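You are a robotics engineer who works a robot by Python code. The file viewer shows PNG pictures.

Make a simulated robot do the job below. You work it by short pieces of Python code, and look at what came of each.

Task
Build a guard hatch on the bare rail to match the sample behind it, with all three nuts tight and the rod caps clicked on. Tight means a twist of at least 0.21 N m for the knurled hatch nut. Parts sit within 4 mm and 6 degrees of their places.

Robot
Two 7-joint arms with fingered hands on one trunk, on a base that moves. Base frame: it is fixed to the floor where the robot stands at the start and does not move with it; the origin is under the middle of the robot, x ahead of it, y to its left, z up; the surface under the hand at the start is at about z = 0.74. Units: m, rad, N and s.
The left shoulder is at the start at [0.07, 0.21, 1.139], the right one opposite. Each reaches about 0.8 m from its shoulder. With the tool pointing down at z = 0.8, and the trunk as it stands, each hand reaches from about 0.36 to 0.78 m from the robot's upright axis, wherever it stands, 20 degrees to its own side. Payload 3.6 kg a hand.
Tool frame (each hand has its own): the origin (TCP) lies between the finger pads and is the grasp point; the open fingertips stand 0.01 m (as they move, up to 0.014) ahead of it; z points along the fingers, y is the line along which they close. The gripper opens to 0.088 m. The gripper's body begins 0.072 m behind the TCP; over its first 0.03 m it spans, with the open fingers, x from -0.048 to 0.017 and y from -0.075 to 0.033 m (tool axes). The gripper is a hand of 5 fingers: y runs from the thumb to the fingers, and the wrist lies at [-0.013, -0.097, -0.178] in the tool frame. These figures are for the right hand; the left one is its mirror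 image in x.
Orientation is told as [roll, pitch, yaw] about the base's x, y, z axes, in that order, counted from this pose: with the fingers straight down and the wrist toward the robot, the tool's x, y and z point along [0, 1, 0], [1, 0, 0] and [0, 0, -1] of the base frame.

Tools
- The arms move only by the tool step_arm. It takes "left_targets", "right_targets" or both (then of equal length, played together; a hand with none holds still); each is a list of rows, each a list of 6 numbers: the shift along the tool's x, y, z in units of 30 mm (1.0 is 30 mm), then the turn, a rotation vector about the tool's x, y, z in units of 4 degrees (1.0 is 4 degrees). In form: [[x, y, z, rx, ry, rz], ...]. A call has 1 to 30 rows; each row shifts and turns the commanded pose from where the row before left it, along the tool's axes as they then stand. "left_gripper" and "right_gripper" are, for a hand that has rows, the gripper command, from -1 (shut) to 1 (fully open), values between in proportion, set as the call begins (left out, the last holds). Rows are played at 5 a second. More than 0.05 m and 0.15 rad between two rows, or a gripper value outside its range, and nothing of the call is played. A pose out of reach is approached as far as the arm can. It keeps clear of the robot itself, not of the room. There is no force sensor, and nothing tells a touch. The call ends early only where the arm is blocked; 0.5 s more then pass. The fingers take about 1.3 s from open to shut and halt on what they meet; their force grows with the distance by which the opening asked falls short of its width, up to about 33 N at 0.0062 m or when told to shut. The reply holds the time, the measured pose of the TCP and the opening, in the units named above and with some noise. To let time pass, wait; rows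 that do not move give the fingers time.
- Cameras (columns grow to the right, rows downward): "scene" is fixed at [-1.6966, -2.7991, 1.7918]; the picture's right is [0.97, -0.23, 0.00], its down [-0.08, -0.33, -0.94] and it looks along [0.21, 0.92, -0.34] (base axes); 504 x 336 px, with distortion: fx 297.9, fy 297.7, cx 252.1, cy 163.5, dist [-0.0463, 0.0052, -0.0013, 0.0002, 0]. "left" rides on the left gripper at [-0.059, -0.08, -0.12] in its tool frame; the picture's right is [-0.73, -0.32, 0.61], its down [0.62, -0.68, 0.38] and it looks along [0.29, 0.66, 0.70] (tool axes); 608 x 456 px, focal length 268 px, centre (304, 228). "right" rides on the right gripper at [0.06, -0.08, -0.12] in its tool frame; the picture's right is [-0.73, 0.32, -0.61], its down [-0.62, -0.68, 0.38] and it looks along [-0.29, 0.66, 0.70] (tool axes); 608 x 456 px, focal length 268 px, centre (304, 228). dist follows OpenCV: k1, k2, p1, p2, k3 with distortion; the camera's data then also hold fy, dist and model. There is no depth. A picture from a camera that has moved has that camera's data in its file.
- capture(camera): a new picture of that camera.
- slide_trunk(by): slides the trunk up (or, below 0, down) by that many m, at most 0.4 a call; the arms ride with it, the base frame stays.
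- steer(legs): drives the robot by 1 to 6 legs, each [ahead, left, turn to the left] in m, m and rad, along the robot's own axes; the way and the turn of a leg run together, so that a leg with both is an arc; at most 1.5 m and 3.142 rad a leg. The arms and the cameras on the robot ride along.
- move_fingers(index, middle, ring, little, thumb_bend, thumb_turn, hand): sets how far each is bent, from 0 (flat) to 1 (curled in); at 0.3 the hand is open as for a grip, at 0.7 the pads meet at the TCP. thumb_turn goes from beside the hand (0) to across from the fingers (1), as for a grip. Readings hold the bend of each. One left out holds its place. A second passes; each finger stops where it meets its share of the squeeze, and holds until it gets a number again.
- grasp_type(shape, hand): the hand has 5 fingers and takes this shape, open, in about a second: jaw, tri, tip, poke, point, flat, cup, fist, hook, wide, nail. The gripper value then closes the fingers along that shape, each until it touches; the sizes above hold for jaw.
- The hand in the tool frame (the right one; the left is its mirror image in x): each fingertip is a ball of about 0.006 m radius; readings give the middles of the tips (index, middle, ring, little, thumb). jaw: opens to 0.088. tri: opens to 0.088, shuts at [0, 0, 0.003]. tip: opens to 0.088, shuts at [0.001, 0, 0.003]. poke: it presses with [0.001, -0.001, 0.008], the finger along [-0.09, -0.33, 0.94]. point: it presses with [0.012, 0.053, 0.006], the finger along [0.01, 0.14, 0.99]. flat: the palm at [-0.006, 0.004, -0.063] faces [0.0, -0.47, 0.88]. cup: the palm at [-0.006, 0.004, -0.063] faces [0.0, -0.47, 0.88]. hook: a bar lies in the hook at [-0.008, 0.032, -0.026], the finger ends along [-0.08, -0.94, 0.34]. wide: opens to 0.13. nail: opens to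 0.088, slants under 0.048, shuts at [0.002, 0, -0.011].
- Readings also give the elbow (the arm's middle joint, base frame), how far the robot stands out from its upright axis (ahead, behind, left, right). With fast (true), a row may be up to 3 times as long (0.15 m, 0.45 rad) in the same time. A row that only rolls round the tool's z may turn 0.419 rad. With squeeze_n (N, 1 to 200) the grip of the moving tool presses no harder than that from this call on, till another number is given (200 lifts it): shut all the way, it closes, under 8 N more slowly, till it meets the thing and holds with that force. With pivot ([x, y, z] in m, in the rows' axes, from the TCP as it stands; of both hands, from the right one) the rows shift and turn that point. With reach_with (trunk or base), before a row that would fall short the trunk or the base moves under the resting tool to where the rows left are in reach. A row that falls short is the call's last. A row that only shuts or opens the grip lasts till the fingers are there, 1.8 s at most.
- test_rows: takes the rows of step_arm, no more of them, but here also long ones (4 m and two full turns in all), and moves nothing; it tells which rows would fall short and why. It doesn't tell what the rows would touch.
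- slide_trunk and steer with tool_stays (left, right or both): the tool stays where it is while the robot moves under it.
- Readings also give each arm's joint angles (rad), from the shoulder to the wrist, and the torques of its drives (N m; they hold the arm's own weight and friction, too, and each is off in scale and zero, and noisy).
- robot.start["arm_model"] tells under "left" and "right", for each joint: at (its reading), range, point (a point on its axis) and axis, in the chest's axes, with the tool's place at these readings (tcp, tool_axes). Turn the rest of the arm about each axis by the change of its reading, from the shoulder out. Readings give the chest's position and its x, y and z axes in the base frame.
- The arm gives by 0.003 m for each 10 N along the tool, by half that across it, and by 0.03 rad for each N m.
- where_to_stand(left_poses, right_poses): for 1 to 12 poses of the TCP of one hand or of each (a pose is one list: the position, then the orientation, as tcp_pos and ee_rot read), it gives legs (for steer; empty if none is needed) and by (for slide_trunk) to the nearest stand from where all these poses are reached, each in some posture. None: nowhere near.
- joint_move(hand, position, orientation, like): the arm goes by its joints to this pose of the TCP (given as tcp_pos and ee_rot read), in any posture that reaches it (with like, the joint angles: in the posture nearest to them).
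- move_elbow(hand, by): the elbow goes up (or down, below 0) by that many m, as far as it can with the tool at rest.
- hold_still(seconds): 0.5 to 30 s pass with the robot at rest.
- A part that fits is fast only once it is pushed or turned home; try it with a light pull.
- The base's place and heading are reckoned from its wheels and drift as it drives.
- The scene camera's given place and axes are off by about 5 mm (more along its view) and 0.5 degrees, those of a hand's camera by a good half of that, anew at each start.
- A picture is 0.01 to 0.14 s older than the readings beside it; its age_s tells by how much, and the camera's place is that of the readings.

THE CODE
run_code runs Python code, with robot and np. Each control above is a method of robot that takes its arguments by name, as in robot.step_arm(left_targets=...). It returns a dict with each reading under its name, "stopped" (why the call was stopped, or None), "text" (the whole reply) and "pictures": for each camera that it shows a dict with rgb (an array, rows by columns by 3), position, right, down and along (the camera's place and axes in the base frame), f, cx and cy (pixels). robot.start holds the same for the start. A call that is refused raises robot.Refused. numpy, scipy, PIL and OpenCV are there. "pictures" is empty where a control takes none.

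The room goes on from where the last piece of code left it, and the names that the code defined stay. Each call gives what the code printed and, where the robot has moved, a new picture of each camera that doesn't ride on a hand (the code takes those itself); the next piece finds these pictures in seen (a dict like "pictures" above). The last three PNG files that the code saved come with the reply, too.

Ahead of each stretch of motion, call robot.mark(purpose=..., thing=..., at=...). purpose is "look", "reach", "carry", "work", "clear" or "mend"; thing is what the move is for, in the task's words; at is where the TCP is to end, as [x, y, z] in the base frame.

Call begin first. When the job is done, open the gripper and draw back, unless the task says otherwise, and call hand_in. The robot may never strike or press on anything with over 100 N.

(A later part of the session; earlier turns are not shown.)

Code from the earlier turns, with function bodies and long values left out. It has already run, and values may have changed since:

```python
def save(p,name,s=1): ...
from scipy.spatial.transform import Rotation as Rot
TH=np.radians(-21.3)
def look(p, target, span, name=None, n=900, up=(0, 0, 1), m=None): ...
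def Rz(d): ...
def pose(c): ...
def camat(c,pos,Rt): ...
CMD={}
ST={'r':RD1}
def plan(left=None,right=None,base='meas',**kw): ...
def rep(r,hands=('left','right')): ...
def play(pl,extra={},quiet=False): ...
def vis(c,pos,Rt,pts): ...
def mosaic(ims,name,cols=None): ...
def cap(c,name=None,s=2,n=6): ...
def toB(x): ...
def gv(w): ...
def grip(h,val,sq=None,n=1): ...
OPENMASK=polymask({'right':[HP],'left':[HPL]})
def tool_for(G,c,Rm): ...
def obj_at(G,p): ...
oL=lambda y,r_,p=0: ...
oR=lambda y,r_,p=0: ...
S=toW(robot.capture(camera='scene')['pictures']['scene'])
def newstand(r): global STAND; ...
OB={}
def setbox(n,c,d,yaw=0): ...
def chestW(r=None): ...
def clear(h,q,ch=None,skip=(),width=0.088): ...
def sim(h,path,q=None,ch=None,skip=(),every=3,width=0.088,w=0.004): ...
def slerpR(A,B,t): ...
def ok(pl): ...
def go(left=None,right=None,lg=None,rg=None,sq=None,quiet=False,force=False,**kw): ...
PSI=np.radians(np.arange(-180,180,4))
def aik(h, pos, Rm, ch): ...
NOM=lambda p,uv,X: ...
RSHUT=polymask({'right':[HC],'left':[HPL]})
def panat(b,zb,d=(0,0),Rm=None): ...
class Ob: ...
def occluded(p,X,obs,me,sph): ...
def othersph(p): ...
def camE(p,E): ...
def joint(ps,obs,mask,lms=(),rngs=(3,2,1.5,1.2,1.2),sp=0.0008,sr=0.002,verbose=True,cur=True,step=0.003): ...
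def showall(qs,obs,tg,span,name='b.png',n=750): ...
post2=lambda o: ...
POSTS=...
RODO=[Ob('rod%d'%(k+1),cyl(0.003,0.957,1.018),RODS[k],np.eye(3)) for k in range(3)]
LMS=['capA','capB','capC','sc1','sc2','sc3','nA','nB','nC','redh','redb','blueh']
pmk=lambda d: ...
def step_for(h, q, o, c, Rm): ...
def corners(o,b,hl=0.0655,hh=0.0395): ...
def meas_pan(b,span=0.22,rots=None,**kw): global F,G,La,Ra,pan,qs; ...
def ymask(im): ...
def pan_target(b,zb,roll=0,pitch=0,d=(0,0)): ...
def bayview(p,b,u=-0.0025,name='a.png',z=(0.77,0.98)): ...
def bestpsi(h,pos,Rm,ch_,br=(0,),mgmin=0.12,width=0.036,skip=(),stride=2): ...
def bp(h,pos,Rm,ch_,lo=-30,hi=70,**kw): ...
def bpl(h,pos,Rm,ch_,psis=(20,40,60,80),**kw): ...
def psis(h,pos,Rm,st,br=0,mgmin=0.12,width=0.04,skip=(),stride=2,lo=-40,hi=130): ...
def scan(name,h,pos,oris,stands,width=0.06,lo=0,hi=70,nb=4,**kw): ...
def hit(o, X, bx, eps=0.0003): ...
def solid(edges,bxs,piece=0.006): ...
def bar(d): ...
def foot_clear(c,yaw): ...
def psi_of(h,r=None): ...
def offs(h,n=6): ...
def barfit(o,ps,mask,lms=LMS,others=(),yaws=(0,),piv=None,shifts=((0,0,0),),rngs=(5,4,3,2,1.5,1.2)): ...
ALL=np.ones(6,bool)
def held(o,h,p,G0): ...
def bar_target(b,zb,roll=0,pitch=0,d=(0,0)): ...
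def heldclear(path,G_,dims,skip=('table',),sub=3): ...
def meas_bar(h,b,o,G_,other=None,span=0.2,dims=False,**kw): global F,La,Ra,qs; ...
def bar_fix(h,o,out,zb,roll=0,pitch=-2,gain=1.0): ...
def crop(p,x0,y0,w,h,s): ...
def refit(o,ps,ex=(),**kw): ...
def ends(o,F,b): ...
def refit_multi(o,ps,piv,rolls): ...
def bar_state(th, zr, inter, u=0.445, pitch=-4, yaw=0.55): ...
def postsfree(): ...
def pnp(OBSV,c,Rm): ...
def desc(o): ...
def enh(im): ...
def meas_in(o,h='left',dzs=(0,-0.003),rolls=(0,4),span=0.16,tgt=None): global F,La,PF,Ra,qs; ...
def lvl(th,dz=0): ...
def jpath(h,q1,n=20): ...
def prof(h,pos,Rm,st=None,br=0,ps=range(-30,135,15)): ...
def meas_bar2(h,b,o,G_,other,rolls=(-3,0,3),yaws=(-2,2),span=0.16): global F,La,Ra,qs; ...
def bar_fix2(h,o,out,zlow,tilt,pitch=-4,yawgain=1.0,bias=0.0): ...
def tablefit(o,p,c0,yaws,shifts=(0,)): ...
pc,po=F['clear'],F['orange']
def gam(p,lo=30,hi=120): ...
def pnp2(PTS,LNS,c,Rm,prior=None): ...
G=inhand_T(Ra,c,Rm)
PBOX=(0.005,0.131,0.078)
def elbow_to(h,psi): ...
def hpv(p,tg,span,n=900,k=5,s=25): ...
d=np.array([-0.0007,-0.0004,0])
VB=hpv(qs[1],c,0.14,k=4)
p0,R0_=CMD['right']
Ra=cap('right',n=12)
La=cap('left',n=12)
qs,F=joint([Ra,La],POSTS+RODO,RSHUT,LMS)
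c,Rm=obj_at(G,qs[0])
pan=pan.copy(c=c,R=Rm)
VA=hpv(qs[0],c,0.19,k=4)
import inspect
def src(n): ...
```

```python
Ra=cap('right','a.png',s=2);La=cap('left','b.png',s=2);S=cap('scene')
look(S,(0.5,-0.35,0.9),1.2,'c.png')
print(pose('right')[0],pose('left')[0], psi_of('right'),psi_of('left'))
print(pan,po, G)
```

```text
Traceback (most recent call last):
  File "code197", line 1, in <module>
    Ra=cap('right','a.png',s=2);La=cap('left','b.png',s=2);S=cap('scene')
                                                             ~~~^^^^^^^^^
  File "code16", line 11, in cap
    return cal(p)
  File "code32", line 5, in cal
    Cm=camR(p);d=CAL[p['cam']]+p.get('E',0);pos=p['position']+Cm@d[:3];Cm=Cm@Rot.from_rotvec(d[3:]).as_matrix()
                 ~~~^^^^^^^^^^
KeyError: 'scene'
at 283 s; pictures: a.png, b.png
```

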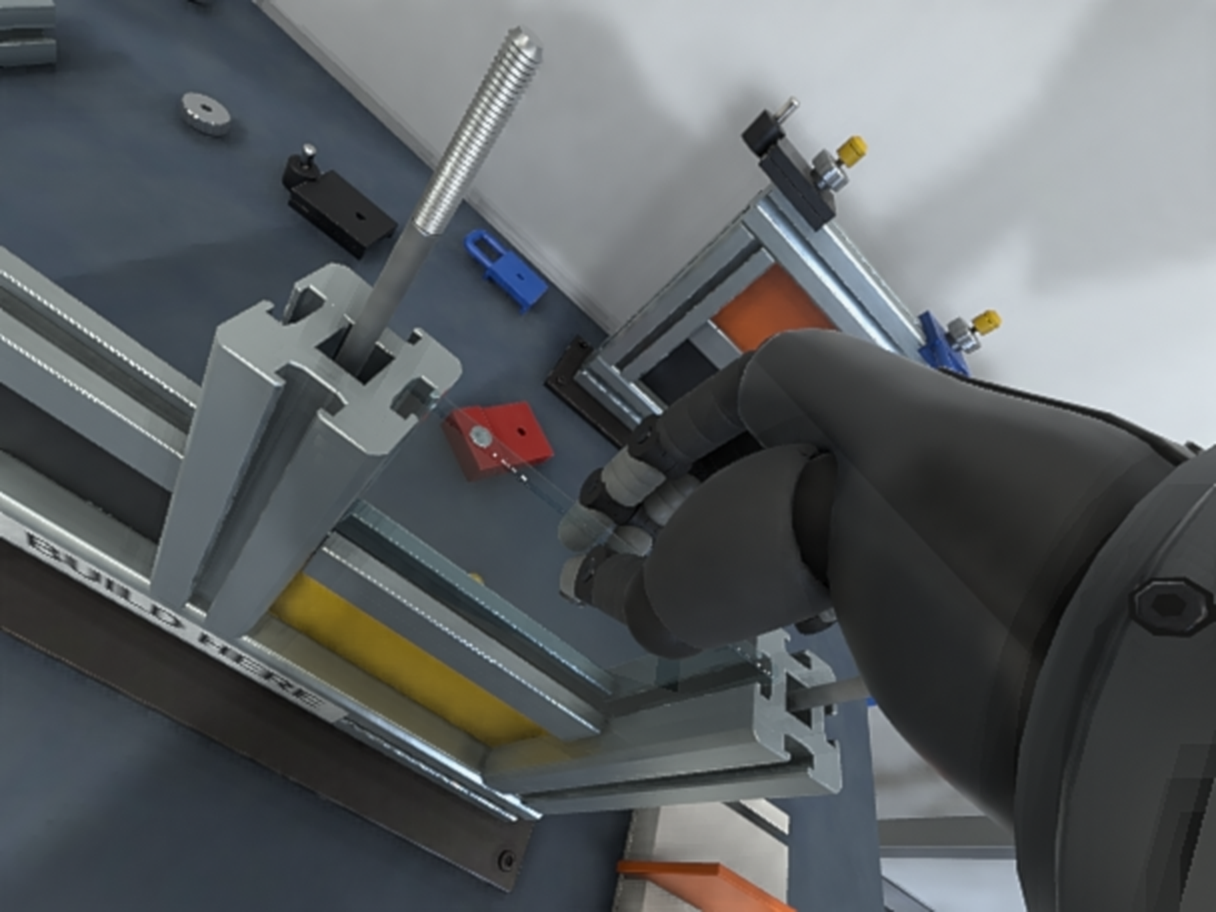

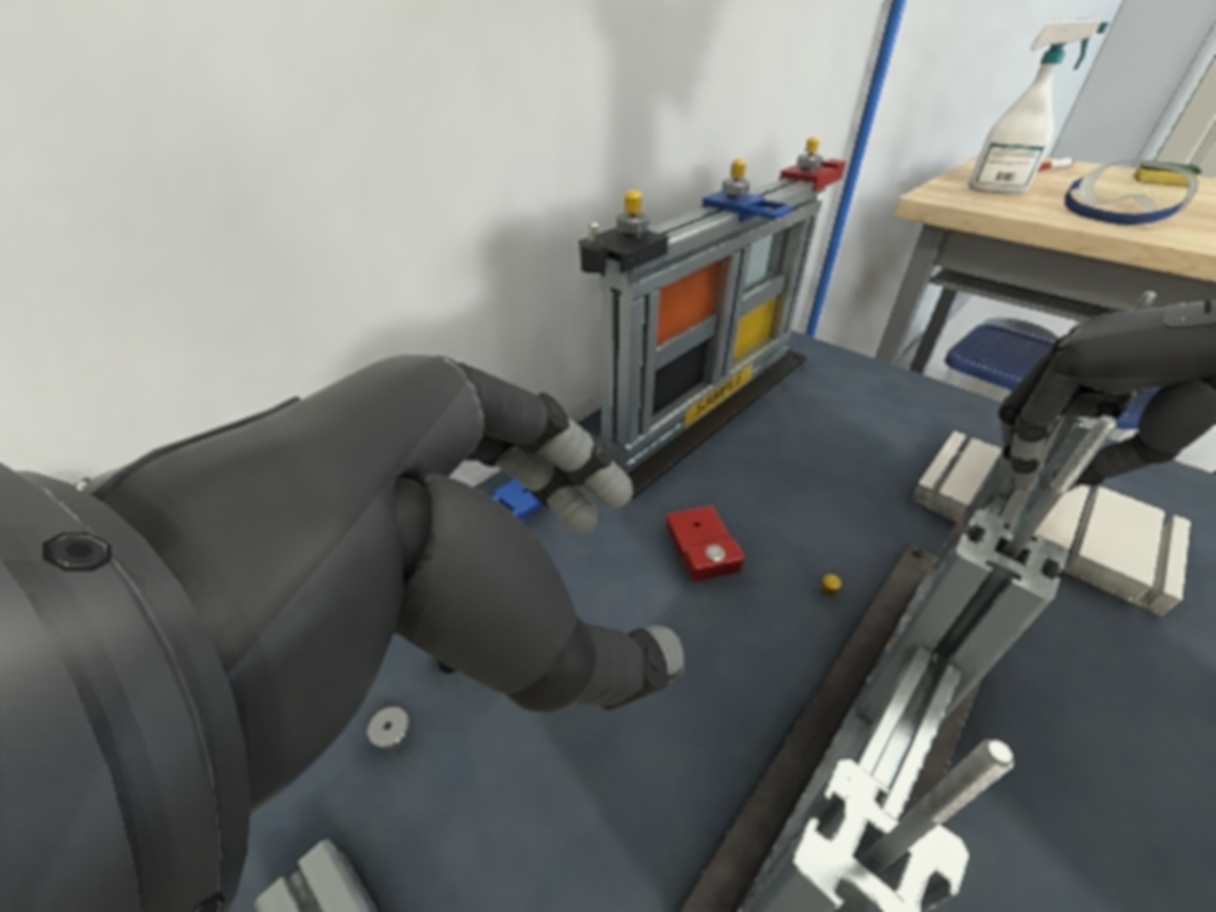

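```python
print(pose('right')[0],pose('left')[0], psi_of('right'),psi_of('left'))
print(pan,po, G)
setbox('pan_c',(0.4461,-0.4249,0.9135),(0.005,0.131,0.079))
for nm,pos,o in [('pick',(0.4351,-0.6738,0.8145),oR(0.4,0,4)),('hov',(0.4351,-0.6738,0.87),oR(0.4,0,4)),('up',(0.4466,-0.4238,1.0),oR(0.85,0.9,5.9)),('w1',(0.47,-0.44,1.04),oR(2,6,7)),('w2',(0.47,-0.55,1.04),oR(2,6,7)),('w3',(0.45,-0.64,0.98),oR(2,3,5))]:
    print(nm,end=' ');prof('right',pos,o)
print('left bay')
for ro in (0,4,8):
  for pi in (5.9,):
    print(ro,pi,end=' ');prof('right',(0.4449,-0.2649,1.029),oR(0.6,ro,pi))
print('mirror with stand shift')
for st in [(0.029,-0.362,1.395),(0.0,-0.362,1.395),(-0.04,-0.362,1.395),(0.029,-0.30,1.395),(0.0,-0.28,1.395),(-0.04,-0.28,1.395)]:
    print(st,end=' ');prof('right',(0.4449,-0.2649,1.029),oR(0.6,0,5.9),st)
print(chestW())
```

```text
[ 0.4466 -0.4238  0.9426] [ 0.539  -0.1683  1.0197] (0, 104, 0.12) (0, 59, 0.45)
clear [ 0.445  -0.4244  0.9144] rpy [ 0.02 -0.04  0.6 ] dims [  5. 131.  78.] orange [ 0.4351 -0.6738  0.7875] rpy [ 0.   -0.06  0.35] dims [  5. 131.  78.] (array([-0.0014, -0.0048,  0.0275]), array([[-0.006 ,  0.9999,  0.0155],
       [ 0.9947,  0.0044,  0.1026],
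       [ 0.1026,  0.016 , -0.9946]]))
pick -30:0.05 -15:0.18 0:0.33 15:0.50 30:0.63 45:0.81 60:0.96 75:0.99 90:0.98 105:0.92 120:0.83
hov -30:-0.01 -15:0.13 0:0.31 15:0.50 30:0.65 45:0.75 60:0.81 75:0.81 90:0.81 105:0.81 120:0.75
up -30:0.03 -15:0.23 0:0.15 15:0.08 30:0.04 45:-0.00 60:-0.02 75:-0.01 90:0.01 105:0.05 120:0.12
w1 -30:-0.04 -15:0.14 0:0.10 15:0.08 30:0.06 45:0.06 60:0.08 75:0.11 90:0.14 105:0.19 120:0.17
w2 -30:-0.09 -15:0.07 0:0.10 15:0.15 30:0.19 45:0.25 60:0.29 75:0.29 90:0.29 105:0.29 120:0.11
w3 -30:-0.07 -15:0.12 0:0.19 15:0.28 30:0.35 45:0.45 60:0.45 75:0.45 90:0.45 105:0.45 120:0.30
left bay
0 5.9 -30:-0.07 -15:0.06 0:-0.07 15:-0.17 30:-0.23 45:-0.26 60:-0.26 75:-0.21 90:-0.15 105:-0.04 120:0.10
4 5.9 -30:-0.05 -15:0.10 0:-0.02 15:-0.12 30:-0.17 45:-0.20 60:-0.20 75:-0.15 90:-0.10 105:0.00 120:0.13
8 5.9 -30:-0.04 -15:0.14 0:0.03 15:-0.06 30:-0.11 45:-0.14 60:-0.13 75:-0.10 90:-0.04 105:0.05 120:0.16
mirror with stand shift
(0.029, -0.362, 1.395) -30:-0.08 -15:0.07 0:-0.06 15:-0.16 30:-0.22 45:-0.25 60:-0.25 75:-0.20 90:-0.14 105:-0.03 120:0.11
(0.0, -0.362, 1.395) -30:-0.12 -15:0.04 0:-0.02 15:-0.11 30:-0.16 45:-0.19 60:-0.18 75:-0.13 90:-0.07 105:0.03 120:0.17
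(-0.04, -0.362, 1.395) -30:-0.17 -15:-0.00 0:0.05 15:-0.03 30:-0.07 45:-0.09 60:-0.08 75:-0.03 90:0.03 105:0.13 120:0.25
(0.029, -0.3, 1.395) -30:-0.02 -15:0.08 0:-0.04 15:-0.14 30:-0.19 45:-0.23 60:-0.23 75:-0.19 90:-0.14 105:-0.04 120:0.08
(0.0, -0.28, 1.395) -30:-0.05 -15:0.11 0:0.00 15:-0.08 30:-0.13 45:-0.16 60:-0.15 75:-0.11 90:-0.06 105:0.04 120:0.15
(-0.04, -0.28, 1.395) -30:-0.10 -15:0.10 0:0.05 15:-0.02 30:-0.06 45:-0.08 60:-0.06 75:-0.02 90:0.04 105:0.13 120:0.25
(array([ 0.0332, -0.359 ,  1.3953]), array([[ 1.    ,  0.0014,  0.0028],
       [-0.0014,  1.    ,  0.0005],
       [-0.0028, -0.0005,  1.    ]]))
at 283 s; pictures: none, as the robot has not moved
```

```python
def mprof(h,pos,Rm,st,ps=(30,45,60,75,90,105,120)):
    cp_=np.array(st[:3],float);cR=Rz(st[3] if len(st)>3 else 0)
    o=aik(h,cR.T@(np.array(pos,float)-cp_),cR.T@Rm,np.zeros(3))
    if o is None: return 'out'
    Q,M,E,Wc=o;d=np.degrees(PSI);return ' '.join('%5.2f'%(M[0,np.abs(d-p).argmin()]) for p in ps)
print('psi 30..120')
for st in [(0.03,-0.36),(-0.02,-0.36),(-0.02,-0.28),(-0.06,-0.28),(-0.06,-0.36),(-0.10,-0.28),(-0.10,-0.36),(-0.14,-0.36)]:
    print(st)
    print('  orange r6   ',mprof('right',(0.4449,-0.2649,1.029),oR(0.6,6,5.9),st+(1.40,)))
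    for ro in (0,15,30):
        print('  rail hover r%d'%ro,mprof('left',(0.4458,-0.3447,1.055),oL(0.6,ro,0),st+(1.40,)),'| pick 1.40',mprof('left',(0.487,-0.034,0.765),oL(-90,ro,0),st+(1.40,),(30,60,90)),'| 1.25',mprof('left',(0.487,-0.034,0.765),oL(-90,ro,0),st+(1.25,),(30,60,90)))
    for pi in (-15,15):
        print('  rail hover p%d'%pi,mprof('left',(0.4458,-0.3447,1.055),oL(0.6,0,pi),st+(1.40,)))
print(oL(0,0,15).round(2),oL(0,15,0).round(2))
```

```text
psi 30..120
(0.03, -0.36)
  orange r6    -0.12 -0.15 -0.15 -0.11 -0.06  0.04  0.16
  rail hover r0 -0.30 -0.30 -0.26 -0.19 -0.11  0.02  0.16 | pick 1.40 out | 1.25 -0.21  0.06  0.30
  rail hover r15 -0.06 -0.03  0.02  0.08  0.14  0.23  0.22 | pick 1.40 out | 1.25 -0.29 -0.13  0.02
  rail hover r30  0.23  0.28  0.34  0.35  0.35  0.35  0.17 | pick 1.40 out | 1.25 out
  rail hover p-15 -0.44 -0.38 -0.27 -0.13 -0.00  0.18  0.33
  rail hover p15 -0.13 -0.22 -0.27 -0.28 -0.26 -0.20 -0.12
(-0.02, -0.36)
  orange r6    -0.02 -0.04 -0.03  0.02  0.07  0.16  0.28
  rail hover r0 -0.22 -0.21 -0.16 -0.08 -0.00  0.13  0.27 | pick 1.40 out | 1.25 -0.11  0.06  0.21
  rail hover r15 -0.00  0.04  0.10  0.18  0.26  0.36  0.26 | pick 1.40 out | 1.25 out
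  rail hover r30  0.25  0.33  0.41  0.48  0.51  0.50  0.22 | pick 1.40 out | 1.25 out
  rail hover p-15 -0.37 -0.30 -0.19 -0.05  0.07  0.25  0.35
  rail hover p15 -0.04 -0.11 -0.14 -0.14 -0.12 -0.06  0.02
(-0.02, -0.28)
  orange r6     0.01 -0.00  0.01  0.05  0.10  0.18  0.25
  rail hover r0 -0.24 -0.24 -0.19 -0.11 -0.03  0.10  0.26 | pick 1.40 out | 1.25 -0.07  0.17  0.38
  rail hover r15 -0.03 -0.01  0.05  0.12  0.20  0.31  0.32 | pick 1.40 out | 1.25 out
  rail hover r30  0.23  0.27  0.33  0.39  0.44  0.49  0.27 | pick 1.40 out | 1.25 out
  rail hover p-15 -0.34 -0.29 -0.19 -0.06  0.06  0.23  0.39
  rail hover p15 -0.11 -0.17 -0.20 -0.19 -0.16 -0.08  0.03
(-0.06, -0.28)
  orange r6     0.08  0.07  0.10  0.14  0.19  0.28  0.28
  rail hover r0 -0.15 -0.15 -0.10 -0.02  0.06  0.19  0.34 | pick 1.40 out | 1.25  0.02  0.15  0.27
  rail hover r15  0.04  0.07  0.13  0.21  0.29  0.40  0.34 | pick 1.40 out | 1.25 out
  rail hover r30  0.28  0.34  0.40  0.48  0.54  0.53  0.30 | pick 1.40 out | 1.25 out
  rail hover p-15 -0.26 -0.20 -0.11  0.01  0.11  0.27  0.39
  rail hover p15 -0.02 -0.08 -0.10 -0.08 -0.05  0.03  0.13
(-0.06, -0.36)
  orange r6     0.06  0.05  0.07  0.12  0.17  0.26  0.31
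  rail hover r0 -0.15 -0.13 -0.08  0.00  0.08  0.21  0.33 | pick 1.40 out | 1.25 out
  rail hover r15  0.05  0.10  0.17  0.26  0.34  0.45  0.29 | pick 1.40 out | 1.25 out
  rail hover r30  0.28  0.37  0.46  0.56  0.62  0.54  0.26 | pick 1.40 out | 1.25 out
  rail hover p-15 -0.30 -0.23 -0.13  0.01  0.12  0.30  0.37
  rail hover p15  0.03 -0.02 -0.04 -0.03 -0.01  0.05  0.14
(-0.1, -0.28)
  orange r6     0.15  0.15  0.18  0.24  0.29  0.38  0.31
  rail hover r0 -0.06 -0.05 -0.00  0.07  0.15  0.27  0.38 | pick 1.40 out | 1.25 out
  rail hover r15  0.11  0.15  0.21  0.30  0.38  0.50  0.35 | pick 1.40 out | 1.25 out
  rail hover r30  0.34  0.40  0.48  0.57  0.64  0.57  0.32 | pick 1.40 out | 1.25 out
  rail hover p-15 -0.16 -0.11 -0.03  0.08  0.18  0.32  0.35
  rail hover p15  0.07  0.03  0.01  0.03  0.07  0.14  0.24
(-0.1, -0.36)
  orange r6     0.15  0.15  0.17  0.22  0.27  0.36  0.33
  rail hover r0 -0.07 -0.05  0.00  0.09  0.17  0.30  0.35 | pick 1.40 out | 1.25 out
  rail hover r15  0.11  0.16  0.24  0.34  0.42  0.54  0.32 | pick 1.40 out | 1.25 out
  rail hover r30  0.32  0.41  0.52  0.62  0.70  0.58  0.30 | pick 1.40 out | 1.25 out
  rail hover p-15 -0.22 -0.15 -0.06  0.07  0.18  0.34  0.39
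  rail hover p15  0.11  0.07  0.06  0.07  0.10  0.16  0.25
(-0.14, -0.36)
  orange r6     0.25  0.25  0.28  0.33  0.38  0.38  0.31
  rail hover r0  0.01  0.04  0.09  0.18  0.26  0.38  0.37 | pick 1.40 out | 1.25 out
  rail hover r15  0.18  0.24  0.32  0.42  0.50  0.62  0.35 | pick 1.40 out | 1.25 out
  rail hover r30  0.38  0.47  0.58  0.69  0.78  0.62  0.33 | pick 1.40 out | 1.25 out
  rail hover p-15 -0.12 -0.06  0.03  0.14  0.24  0.38  0.40
  rail hover p15  0.19  0.16  0.16  0.18  0.21  0.28  0.32
[[ 0.    0.97  0.26]
 [ 1.    0.    0.  ]
 [ 0.    0.26 -0.97]] [[ 0.    1.    0.  ]
 [ 0.97  0.   -0.26]
 [-0.26  0.   -0.97]]
at 283 s; pictures: none, as the robot has not moved
```

```python
for st in [(-0.02,-0.26),(-0.04,-0.26),(-0.04,-0.22),(-0.07,-0.22),(-0.07,-0.26)]:
    print(st)
    print('  orange r4   ',mprof('right',(0.4449,-0.2649,1.029),oR(0.6,4,5.9),st+(1.40,)))
    for ro in (0,10,20):
        print('  rail hover r%d'%ro,mprof('left',(0.4458,-0.3447,1.055),oL(0.6,ro,0),st+(1.40,)),'| pick 1.2',mprof('left',(0.487,-0.034,0.765),oL(-90,ro,0),st+(1.2,),(30,60,90,105)),'| 1.1',mprof('left',(0.487,-0.034,0.765),oL(-90,ro,0),st+(1.1,),(30,60,90,105)))
```

```text
(-0.02, -0.26)
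  orange r4    -0.00 -0.02 -0.01  0.03  0.08  0.16  0.25
  rail hover r0 -0.23 -0.23 -0.19 -0.11 -0.03  0.10  0.26 | pick 1.2 -0.17  0.13  0.40  0.54 | 1.1 -0.36  0.00  0.32  0.48
  rail hover r10 -0.10 -0.09 -0.04  0.04  0.11  0.24  0.34 | pick 1.2 -0.26 -0.01  0.21  0.32 | 1.1 -0.45 -0.13  0.15  0.29
  rail hover r20  0.05  0.08  0.13  0.20  0.27  0.37  0.31 | pick 1.2 -0.30 -0.15 -0.01  0.05 | 1.1 -0.53 -0.26 -0.03  0.08
(-0.04, -0.26)
  orange r4     0.03  0.02  0.03  0.08  0.13  0.21  0.26
  rail hover r0 -0.19 -0.19 -0.14 -0.07  0.01  0.15  0.30 | pick 1.2 -0.14  0.13  0.37  0.49 | 1.1 -0.34  0.00  0.30  0.45
  rail hover r10 -0.07 -0.05  0.00  0.08  0.16  0.28  0.35 | pick 1.2 -0.22 -0.02  0.16  0.25 | 1.1 -0.43 -0.13  0.12  0.24
  rail hover r20  0.08  0.11  0.17  0.25  0.31  0.42  0.32 | pick 1.2 out | 1.1 -0.50 -0.27 -0.08  0.01
(-0.04, -0.22)
  orange r4     0.06  0.06  0.08  0.12  0.17  0.24  0.24
  rail hover r0 -0.17 -0.17 -0.13 -0.05  0.03  0.15  0.21 | pick 1.2 -0.10  0.18  0.43  0.56 | 1.1 -0.30  0.05  0.36  0.51
  rail hover r10 -0.05 -0.04  0.01  0.08  0.16  0.28  0.29 | pick 1.2 -0.19  0.04  0.23  0.32 | 1.1 -0.39 -0.08  0.18  0.31
  rail hover r20  0.09  0.11  0.16  0.24  0.31  0.41  0.34 | pick 1.2 out | 1.1 -0.46 -0.22 -0.01  0.08
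(-0.07, -0.22)
  orange r4     0.10  0.11  0.14  0.19  0.24  0.32  0.27
  rail hover r0 -0.10 -0.09 -0.05  0.02  0.09  0.21  0.20 | pick 1.2 -0.06  0.17  0.37  0.47 | 1.1 -0.26  0.04  0.31  0.44
  rail hover r10  0.01  0.03  0.08  0.16  0.23  0.35  0.29 | pick 1.2 -0.10  0.01  0.11  0.15 | 1.1 -0.34 -0.10  0.12  0.22
  rail hover r20  0.15  0.18  0.23  0.31  0.38  0.47  0.35 | pick 1.2 out | 1.1 -0.39 -0.24 -0.12 -0.06
(-0.07, -0.26)
  orange r4     0.08  0.07  0.10  0.15  0.20  0.29  0.29
  rail hover r0 -0.12 -0.12 -0.07  0.00  0.08  0.21  0.33 | pick 1.2 -0.09  0.12  0.30  0.39 | 1.1 -0.30 -0.00  0.25  0.38
  rail hover r10 -0.01  0.02  0.07  0.15  0.23  0.35  0.36 | pick 1.2 out | 1.1 -0.38 -0.15  0.05  0.15
  rail hover r20  0.13  0.17  0.23  0.31  0.39  0.49  0.34 | pick 1.2 out | 1.1 -0.40 -0.30 -0.20 -0.16
at 283 s; pictures: none, as the robot has not moved
```

```python
OB.pop('pan_c',None)
setbox('pan_c',(0.4461,-0.4249,0.9135),(0.005,0.131,0.079))
wps=[((0.447,-0.424,0.975),oR(0.85,2,5.9)),((0.485,-0.44,1.02),oR(1,5,6)),((0.495,-0.53,1.025),oR(1,6,6)),((0.47,-0.635,0.985),oR(0.6,3,5)),((0.4351,-0.6738,0.90),oR(0.4,0,4)),((0.4351,-0.6738,0.856),oR(0.4,0,4))]
pl=plan(right=wps,base='cmd',v=0.04,smooth=0.02);print(len(pl['right']),ok(pl))
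sim('right',pl['right'],every=2,width=0.034,skip=('pan_c','pan_o','cb_r'))
sim('right',pl['right'][3:],every=0,width=0.034,skip=('pan_o','cb_r'))
```

```text
14 True
0 [ 0.446 -0.423  0.941] q [ 1.16  0.47 -2.15  1.92  0.1  -1.3   2.06] err 0.000 elbow [ 0.35 -0.68  1.27] (0.031, 'rod3', 'kn')
2 [ 0.457 -0.428  0.985] q [ 1.17  0.58 -2.02  2.04  0.14 -1.3   1.93] err 0.000 elbow [ 0.35 -0.71  1.28] (0.034, 'rod3', 'kn')
4 [ 0.488 -0.471  1.021] q [ 1.22  0.78 -1.93  2.09  0.2  -1.15  1.81] err 0.000 elbow [ 0.32 -0.76  1.31] (0.025, 'rod3', 'thumb')
6 [ 0.491 -0.545  1.018] q [ 1.19  1.01 -1.89  2.1   0.17 -0.95  1.7 ] err 0.000 elbow [ 0.27 -0.81  1.32] (0.033, 'rod3', 'thumb')
8 [ 0.474 -0.615  0.991] q [ 1.08  1.18 -1.86  2.05  0.09 -0.8   1.65] err 0.000 elbow [ 0.22 -0.84  1.32] (0.092, 'post3', 'thumb')
10 [ 0.45  -0.657  0.937] q [ 0.89  1.19 -1.81  1.92 -0.09 -0.7   1.73] err 0.000 elbow [ 0.2  -0.84  1.3 ] (0.113, 'rod3', 'cam')
12 [ 0.435 -0.674  0.869] q [ 0.68  1.09 -1.73  1.7  -0.29 -0.63  1.88] err 0.000 elbow [ 0.2  -0.83  1.26] (0.101, 'rack', 'thumb')
13 [ 0.435 -0.674  0.856] q [ 0.64  1.06 -1.69  1.65 -0.32 -0.61  1.89] err 0.000 elbow [ 0.2  -0.82  1.25] (0.088, 'rack', 'thumb')
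worst [((0.011, 'thumb', 5), 'rod3'), ((0.044, 'fing', 0), 'post2'), ((0.045, 'fing', 0), 'post3'), ((0.06, 'kn', 0), 'rod2')]
worst [((0.011, 'thumb', 2), 'rod3'), ((0.05, 'thumb', 0), 'pan_c'), ((0.065, 'thumb', 3), 'post3'), ((0.086, 'thumb', 0), 'rod2')]
at 283 s; pictures: scene
```

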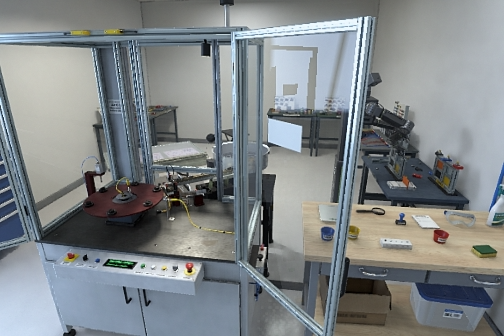

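```python
wps=[((0.447,-0.424,0.978),oR(0.85,2,5.9)),((0.49,-0.44,1.03),oR(1,6,6)),((0.50,-0.53,1.035),oR(1,6,6)),((0.47,-0.635,0.99),oR(0.6,3,5)),((0.4351,-0.6738,0.90),oR(0.4,0,4)),((0.4351,-0.6738,0.856),oR(0.4,0,4))]
pl=plan(right=wps,base='cmd',v=0.04,smooth=0.02);assert ok(pl)
sim('right',pl['right'],every=0,width=0.034,skip=('pan_c','pan_o','cb_r'))
robot.mark(purpose='clear',thing='clear panel',at=toB((0.447,-0.424,0.978)))
r=grip('right',gv(0.034))
Rb=cap('right')
robot.mark(purpose='reach',thing='orange panel',at=toB((0.4351,-0.6738,0.8145)))
r=play(pl)
Ra=cap('right','a.png',s=2);La=cap('left');save(Rb,'b.png',2);look(La,(0.446,-0.42,0.93),0.25,'c.png')
print(psi_of('right'))
```

```text
worst [((0.018, 'thumb', 5), 'rod3'), ((0.044, 'fing', 0), 'post2'), ((0.045, 'fing', 0), 'post3'), ((0.06, 'kn', 0), 'rod2')]
right [ 0.4468 -0.424   0.9423]  err mm [ 0.8 -0.7  1.4] deg [ 0.06 -0.13  0.06] w 0.0328 q [ 1.21  0.44 -2.21  1.92  0.12 -1.3   2.11] tq [10.8  1.   4.6  2.  -0.6 -0.6  0.2]
t 284.6 stopped None chest [ 0.0316 -0.3609  1.3954]
[[0.0069, 0.0231, 0.0041], [-0.0071, 0.0231, 0.0036], [-0.0209, -0.0058, -0.0469], [-0.0308, -0.0067, -0.053], [-0.0004, -0.0237, 0.003]] [0.54, 0.55, 0.95, 0.97, 0.55, 1.0]
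right [ 0.4364 -0.6747  0.8563]  err mm [ 1.3 -0.9  0.3] deg [ 0.31 -0.46  0.13] w 0.0329 q [ 0.91  1.02 -2.06  1.65 -0.4  -0.66  2.14] tq [ 7.2  5.   4.   1.  -0.3 -0.5  0.2]
t 288.0 stopped None chest [ 0.03   -0.3625  1.397 ]
(0, 128, 0.51)
at 288 s; pictures: scene, a.png, b.png, c.png
```

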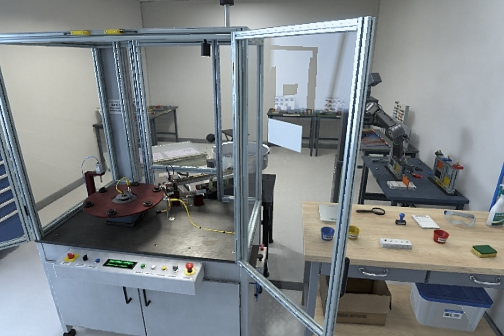

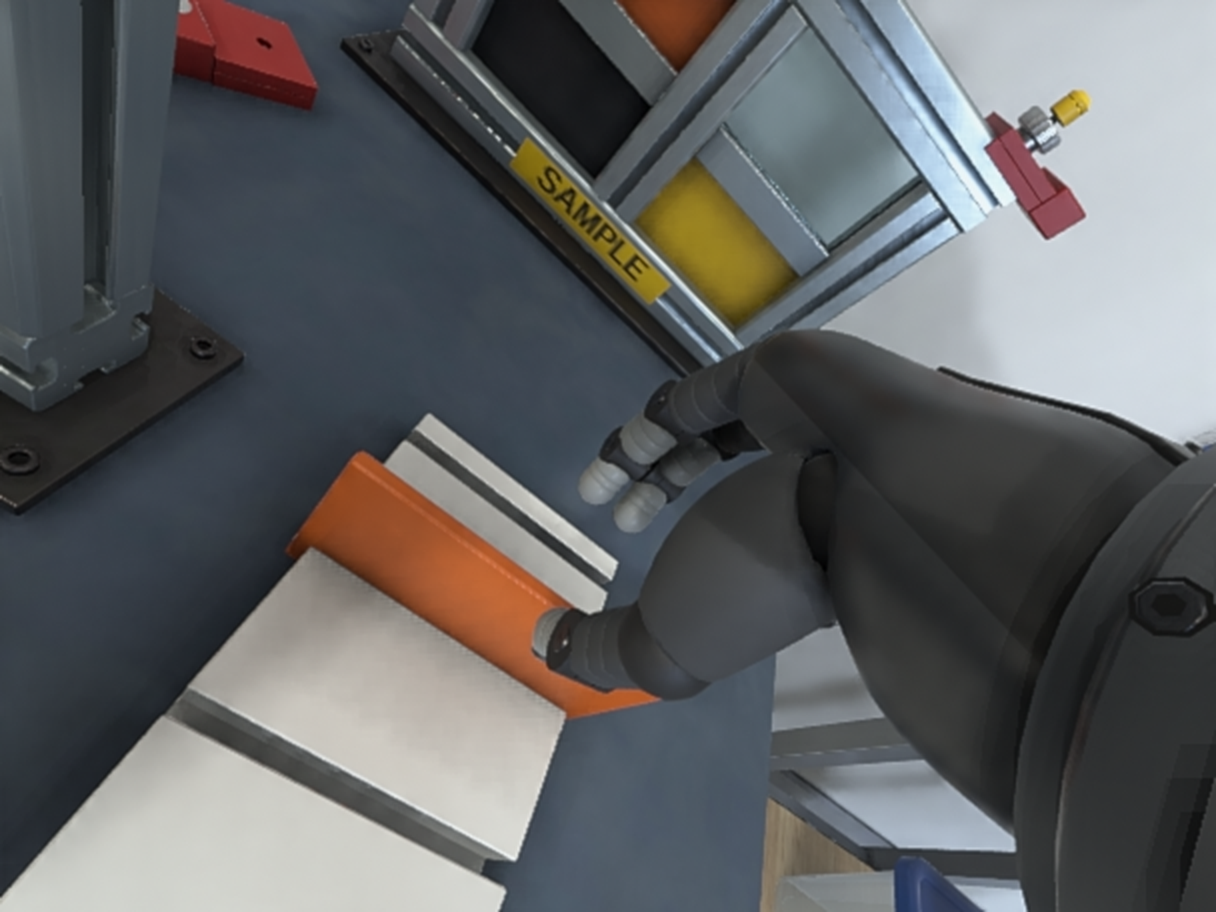

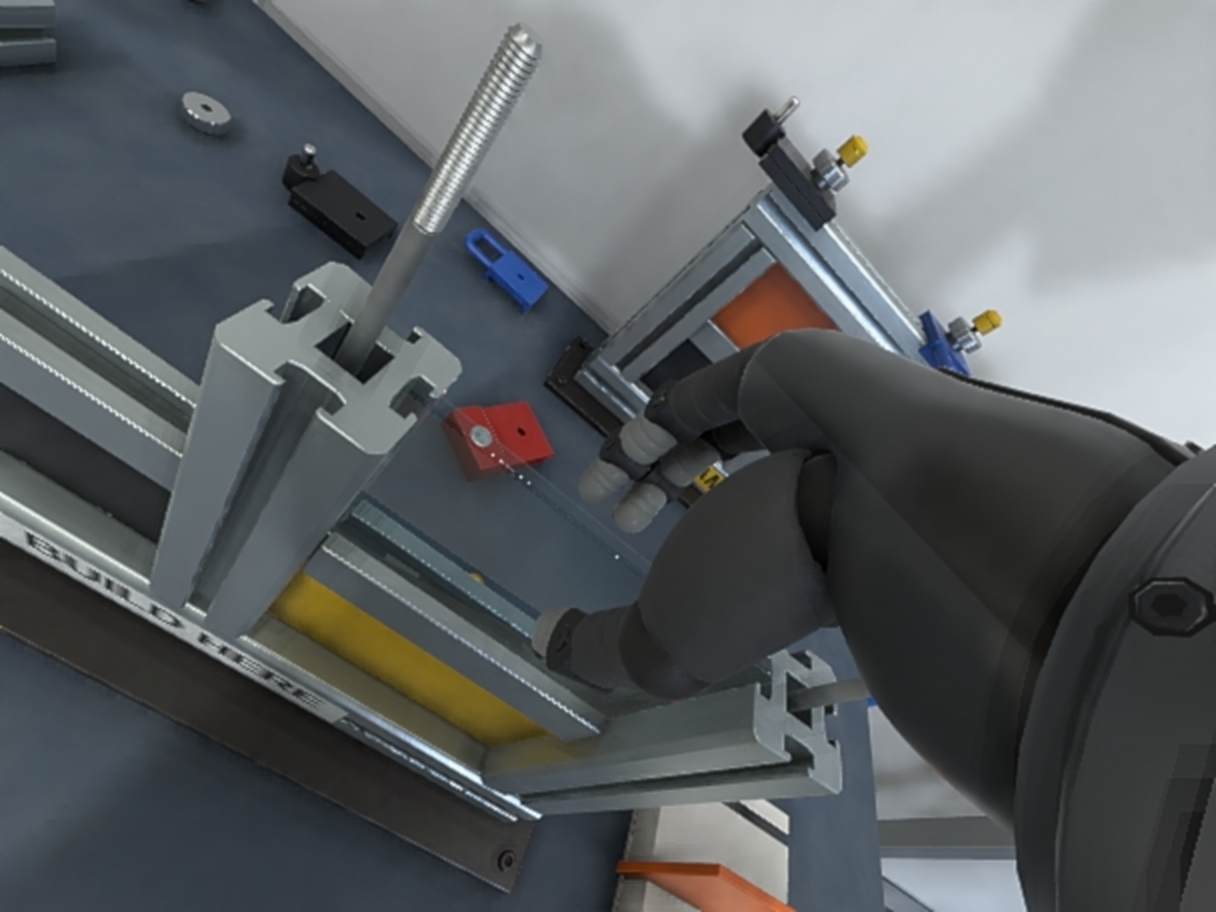

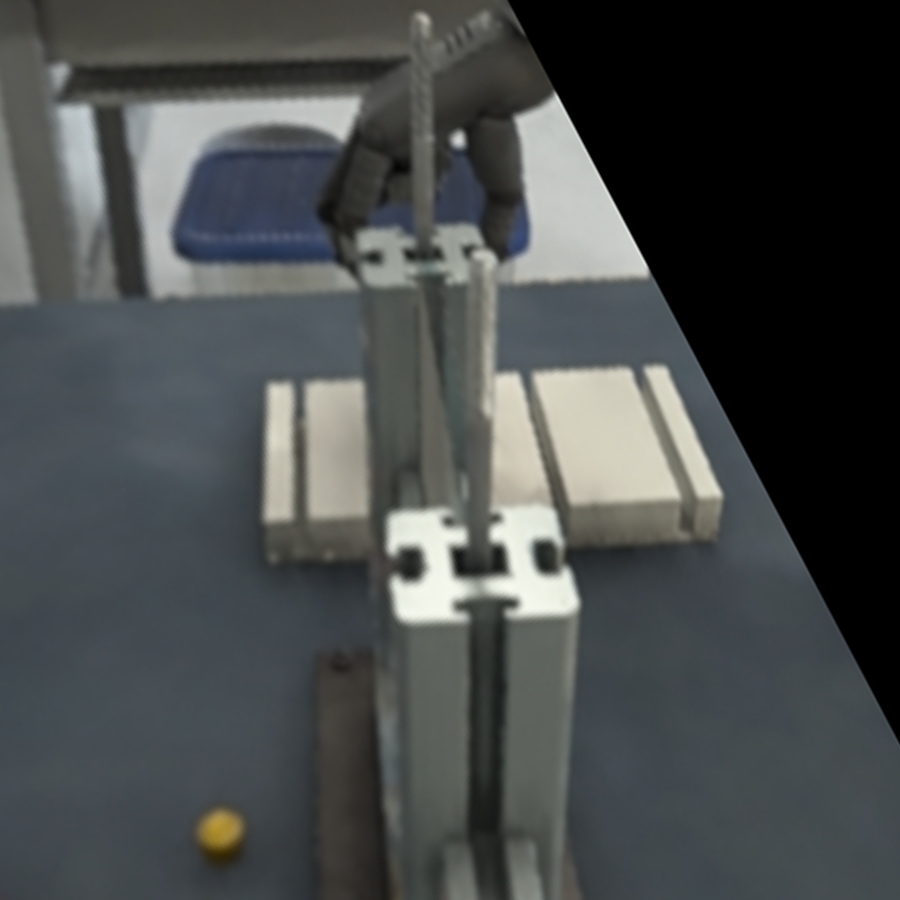

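```python
pclear=pan.copy(free=ALL,sig=(.002,.002,.002,.03,.03,.03))
qs,F=joint([Rb],POSTS+RODO+[pclear],OPENMASK,LMS,cur=False);corners(F['clear'],1,0.0655,0.039)
showall(qs,list(F.values()),F['clear'].c,0.2,name='b.png')
po2=po.copy(free=(1,1,0,1,1,1),sig=(.004,.004,.001,.02,.04,.04))
qs,F2=joint([Ra],POSTS+[po2],OPENMASK,LMS,cur=False)
showall(qs,[F2['orange']],po.c,0.2,name='a.png')
```

```text
E mm/mrad [[-0.3, -0.5, 0.2, -1.8, -0.5, -0.9]] lm [(0, 'sc1'), (0, 'sc2'), (0, 'nB'), (0, 'redh'), (0, 'redb'), (0, 'blueh')]
  post1 [ 0.4445 -0.185   0.8685] rpy [0.   0.   0.18] n [0]
  post2 [ 0.4455 -0.3451  0.8685] rpy [ 0.    0.   -0.36] n [205]
  post3 [ 0.4468 -0.5052  0.8685] rpy [0.   0.   2.25] n [141]
  clear [ 0.4453 -0.4239  0.9147] rpy [-0.12 -0.67  0.13] dims [  5. 131.  78.] n [42]
  left foot: du 0.3  gap to slot bottom 0.9  z 0.8756 | top du -0.6 gap 0.7
  right foot: du -1.0  gap to slot bottom 2.7  z 0.8758 | top du -1.9 gap 2.9
E mm/mrad [[0.1, -0.6, 0.0, 0.3, -0.2, 0.5]] lm [(0, 'sc3'), (0, 'redh')]
  post1 [ 0.4445 -0.185   0.8685] rpy [0.   0.   0.18] n [0]
  post2 [ 0.4453 -0.3448  0.8685] rpy [ 0.    0.   -0.09] n [0]
  post3 [ 0.4467 -0.505   0.8685] rpy [0.   0.   2.36] n [44]
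  orange [ 0.4362 -0.6738  0.7875] rpy [0.2  0.19 0.37] dims [  5. 131.  78.] n [40]
at 288 s; pictures: b.png, a.png
```

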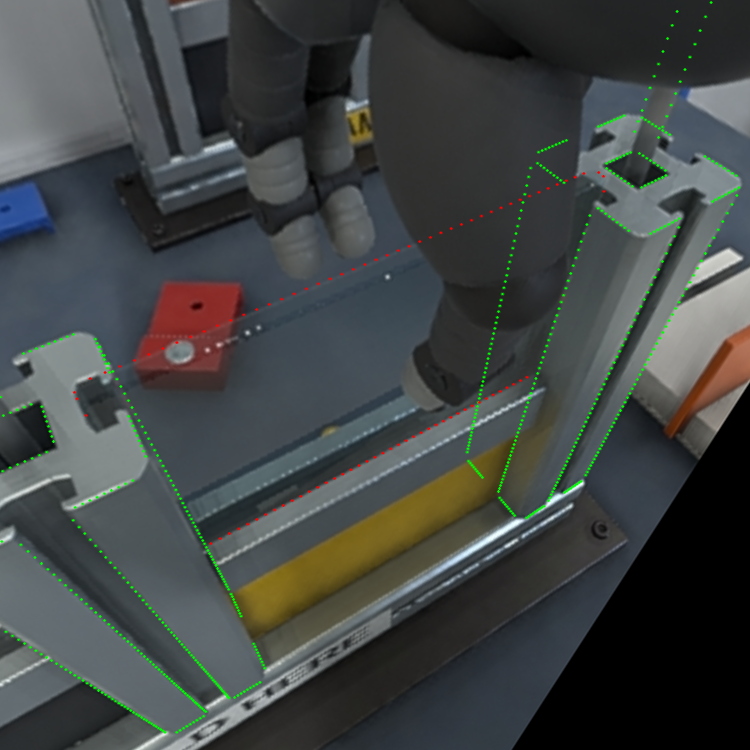

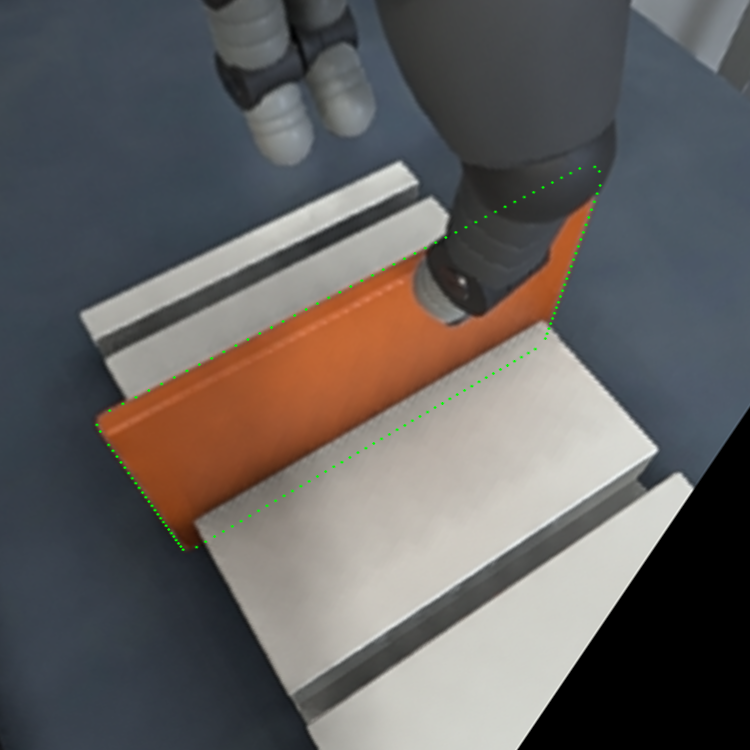

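```python
po=F2['orange']
robot.mark(purpose='reach',thing='orange panel',at=toB((0.4357,-0.6738,0.8145)))
go(right=[((0.4357,-0.6738,0.8145),oR(0.4,5,4))],v=0.02)
grip('right',-1,sq=200)
robot.mark(purpose='carry',thing='orange panel',at=toB((0.4449,-0.2649,0.942)))
p0,R0_=CMD['right']
go(right=[(p0+[0,0,0.03],R0_,0.015),(p0+[0.005,0,0.10],R0_,0.035)],base='cmd',smooth=0.01)
Ra=cap('right','a.png',s=2)
pan=po.copy(free=ALL,sig=(.004,.004,.004,.06,.06,.06))
Rt0=oR(0,5,0)
G0=(Rot.from_euler('y',5,degrees=True).as_matrix()@np.array([-0.0,-0.0048,0.0275]),None)
# expected in-hand: panel lean 5.9 deg, rolled 5 deg
Rt=oR(0.6,5,5.9);G0=(Rt.T@np.array([-0.0019,0,-0.0275]),Rt.T@Rz(0.6))
G,pan=held(pan,'right',Ra,G0)
showall([Ra],[pan],pan.c,0.2,name='b.png')
print(tool_for(G,*pan_target(0,0.962)))
```

```text
right [ 0.4369 -0.6745  0.8149]  err mm [ 1.2 -0.7  0.4] deg [-0.18  0.27 -0.18] w 0.0329 q [ 0.78  0.94 -1.99  1.44 -0.59 -0.53  2.37] tq [ 8.   5.4  3.2  1.2 -0.2 -0.6  0.2]
t 290.1 stopped None chest [ 0.0301 -0.3625  1.3969]
right [ 0.4374 -0.6744  0.8148]  err mm [ 1.7 -0.6  0.3] deg [-0.18  0.17 -0.22] w 0.0 q [ 0.78  0.94 -1.99  1.44 -0.59 -0.53  2.37] tq [ 6.9  6.9  3.2  1.4 -0.3 -0.4  0.2]
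t 292.1 stopped None chest [ 0.0306 -0.3626  1.3969]
[[0.008, 0.003, 0.0043], [-0.0069, 0.0028, 0.002], [-0.0216, -0.0062, -0.0507], [-0.0302, -0.0071, -0.0547], [-0.0001, -0.0089, 0.0022]] [0.7, 0.71, 0.99, 0.99, 0.67, 1.0]
right [ 0.4406 -0.6738  0.9146]  err mm [-0.1 -0.   0.1] deg [-0.21  0.28 -0.1 ] w 0.0 q [ 1.06  1.17 -2.09  1.83 -0.27 -0.59  2.03] tq [ 7.9  5.1  4.9  1.9 -0.3 -0.4  0.2]
t 293.9 stopped None chest [ 0.0302 -0.3629  1.3961]
right [-0.0026 -0.0051  0.0274] [-5.35  3.33  0.85]
(array([ 0.4485, -0.2649,  1.0288]), array([[ 0.0044,  0.9984,  0.057 ],
       [ 0.9955, -0.0097,  0.0938],
       [ 0.0942,  0.0564, -0.994 ]]))
at 294 s; pictures: scene, a.png, b.png
```

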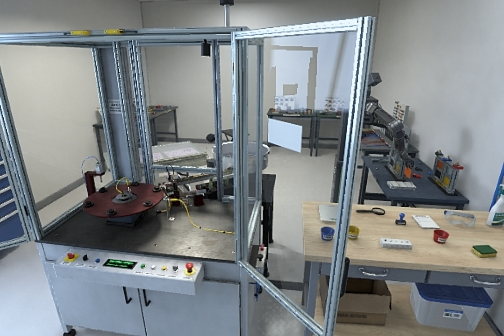

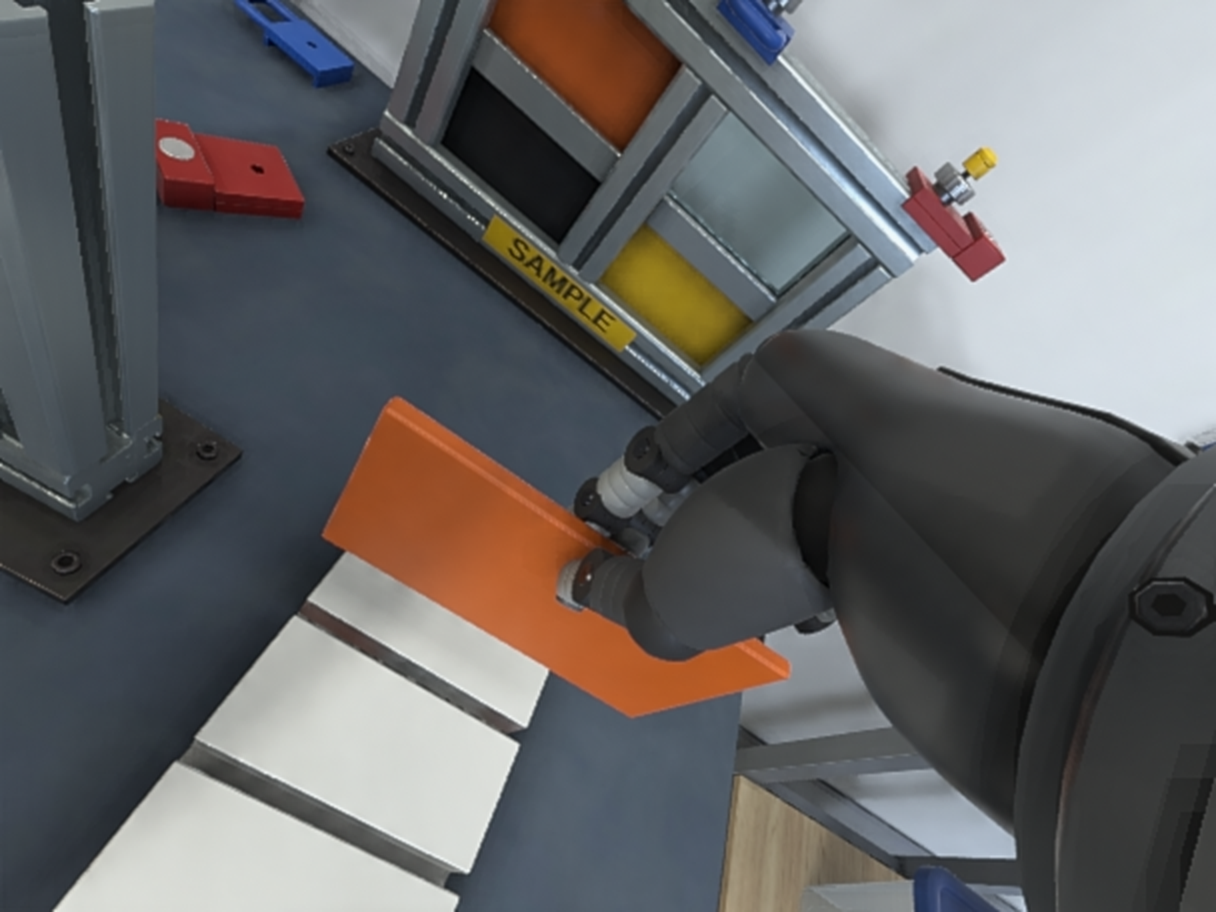

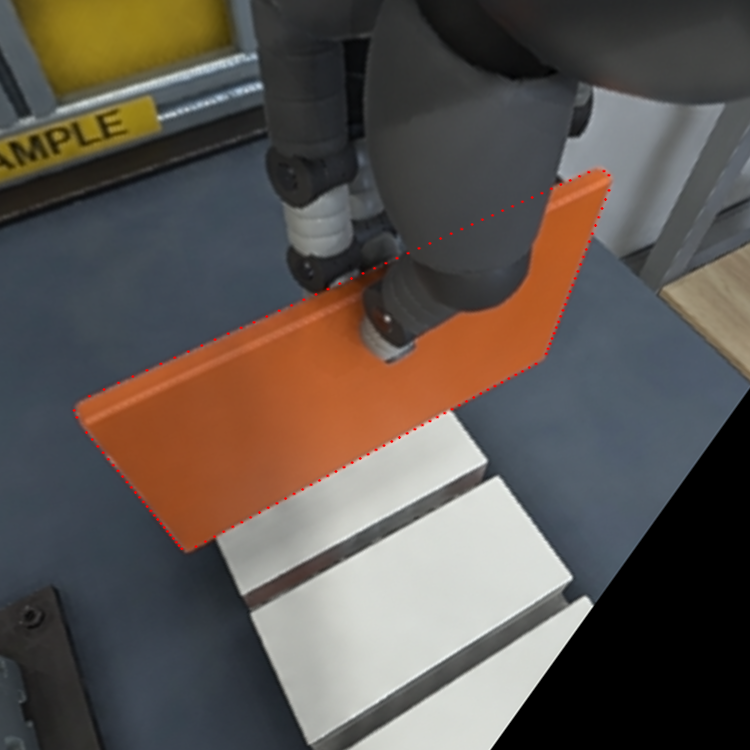

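```python
OB.pop('pan_o',None)
Rt=tool_for(G,*pan_target(0,0.962))[1]
DB=np.array([-0.07,0.13,0])
wr=[((0.49,-0.655,0.985),slerpR(CMD['right'][1],Rt,0.3)),((0.55,-0.55,1.03),Rt),((0.585,-0.395,1.038),Rt)]
wl=[((0.605,-0.15,1.03),oL(-28,42,5))]
pl=plan(left=wl,right=wr,base='cmd',v=0.04,smooth=0.04);print(len(pl['right']),ok(pl))
qr=sim('right',pl['right'],every=0,width=0.0);heldclear(pl['right'],G,PBOX);ql=sim('left',pl['left'],every=0,width=0.04)
ch=chestW()
for t in (0,0.25,0.5,0.75,1):
    c2=(ch[0]+DB*t,ch[1]);print(t,clear('right',qr,c2,width=0)[0],clear('left',ql,c2,width=0.04)[0])
heldclear([(pl['right'][-1][0]+DB*t,Rt) for t in (0,0.5,1)],G,PBOX)
print(camat('left',np.array(wl[0][0])+DB,wl[0][1])['position'])
vis('left',np.array(wl[0][0])+DB,wl[0][1],dict(p1=(0.4446,-0.185,0.9485),p2=(0.4458,-0.3447,0.9485),r1=(0.4446,-0.185,1.024),pt=(0.4449,-0.2,1.04)))
print(ST['r']['robot x, y, heading'],TH)
```

```text
12 True
worst [((0.081, 'th', 6), 'rod3'), ((0.098, 'thumb', 5), 'post3'), ((0.119, 'th', 11), 'rod2'), ((0.123, 'thumb', 6), 'pan_c')]
held [((0.0447, 4.333333333333333), 'post3'), ((0.0674, 4.333333333333333), 'rod3'), ((0.0785, 4.666666666666667), 'pan_c'), ((0.0872, 0.0), 'rack')]
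worst [((0.067, 'thumb', 0), 'rod1'), ((0.082, 'thumb', 0), 'post1'), ((0.152, 'thumb', 0), 'cb_l'), ((0.171, 'thumb', 0), 'pan_k')]
0 (0.119, 'rod2', 'th') (0.135, 'rod1', 'thumb')
0.25 (0.097, 'rod2', 'th') (0.133, 'rod1', 'thumb')
0.5 (0.084, 'rod2', 'th') (0.141, 'rod1', 'thumb')
0.75 (0.081, 'rod2', 'th') (0.156, 'post1', 'thumb')
1 (0.09, 'rod2', 'fing') (0.175, 'post1', 'fing')
held [((0.0493, 2.0), 'post2'), ((0.0494, 2.0), 'post1'), ((0.0615, 2.0), 'rod2'), ((0.0616, 2.0), 'rod1')]
[0.4718 0.0548 1.1515]
left {'p1': 'ok(497,284)', 'p2': 'ok(531,210)', 'r1': 'ok(545,222)', 'pt': 'ok(561,196)'}
[-0.1052, -0.348, -0.37] -0.3717551306747922
at 294 s; pictures: scene
```

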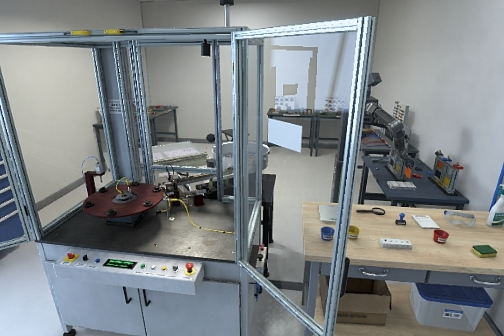

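```python
wl=[((0.58,-0.16,1.02),oL(-28,42,5))]
robot.mark(purpose='carry',thing='orange panel',at=toB((0.4449,-0.2649,0.942)))
pl=plan(left=wl,right=wr,base='cmd',v=0.04,smooth=0.04);assert ok(pl)
play(pl)
r=robot.steer(legs=[[-0.07,0.13,0.0]]);print(r['stopped']);newstand(r);rep(r)
Ra=cap('right','a.png',s=2);La=cap('left','b.png',s=2)
print(psi_of('right'),psi_of('left'),LMS)
```

```text
left [ 0.5789 -0.1593  1.0201]  err mm [-1.1  0.7  0.1] deg [-0.37 -0.43 -0.31] w 0.04 q [ 0.57  0.67 -0.61  1.14  1.84 -1.03 -0.49] tq [11.1  5.9  3.   2.1  0.5  0.  -0.1]
right [ 0.5866 -0.3952  1.0371]  err mm [ 1.6 -0.2 -0.9] deg [-0.38  0.17 -0.36] w 0.0 q [ 1.44  0.4  -2.    1.66  0.58 -1.01  1.79] tq [14.6  0.9  6.6  0.4 -0.7 -0.4  0.3]
t 297.5 stopped None chest [ 0.0321 -0.3608  1.3959]
None
stand 4 [-0.0434 -0.2325  0.    ] 0.0027551306747922166
left [ 0.5066 -0.0281  1.0207]  w 0.04 q [ 0.57  0.67 -0.61  1.14  1.84 -1.03 -0.49] tq [11.   5.8  3.2  2.5  0.6  0.  -0.1]
right [ 0.5135 -0.2642  1.0381]  w 0.0 q [ 1.44  0.4  -2.    1.66  0.58 -1.01  1.79] tq [14.6  0.3  6.4 -0.  -0.6 -0.2  0.2]
t 299.4 stopped None chest [-0.0417 -0.2303  1.395 ]
(0, 104, 0.4) (0, 56, 0.37) ['capA', 'capB', 'capC', 'sc1', 'sc2', 'sc3', 'nA', 'nB', 'nC', 'redh', 'redb', 'blueh']
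at 299 s; pictures: scene, a.png, b.png
```

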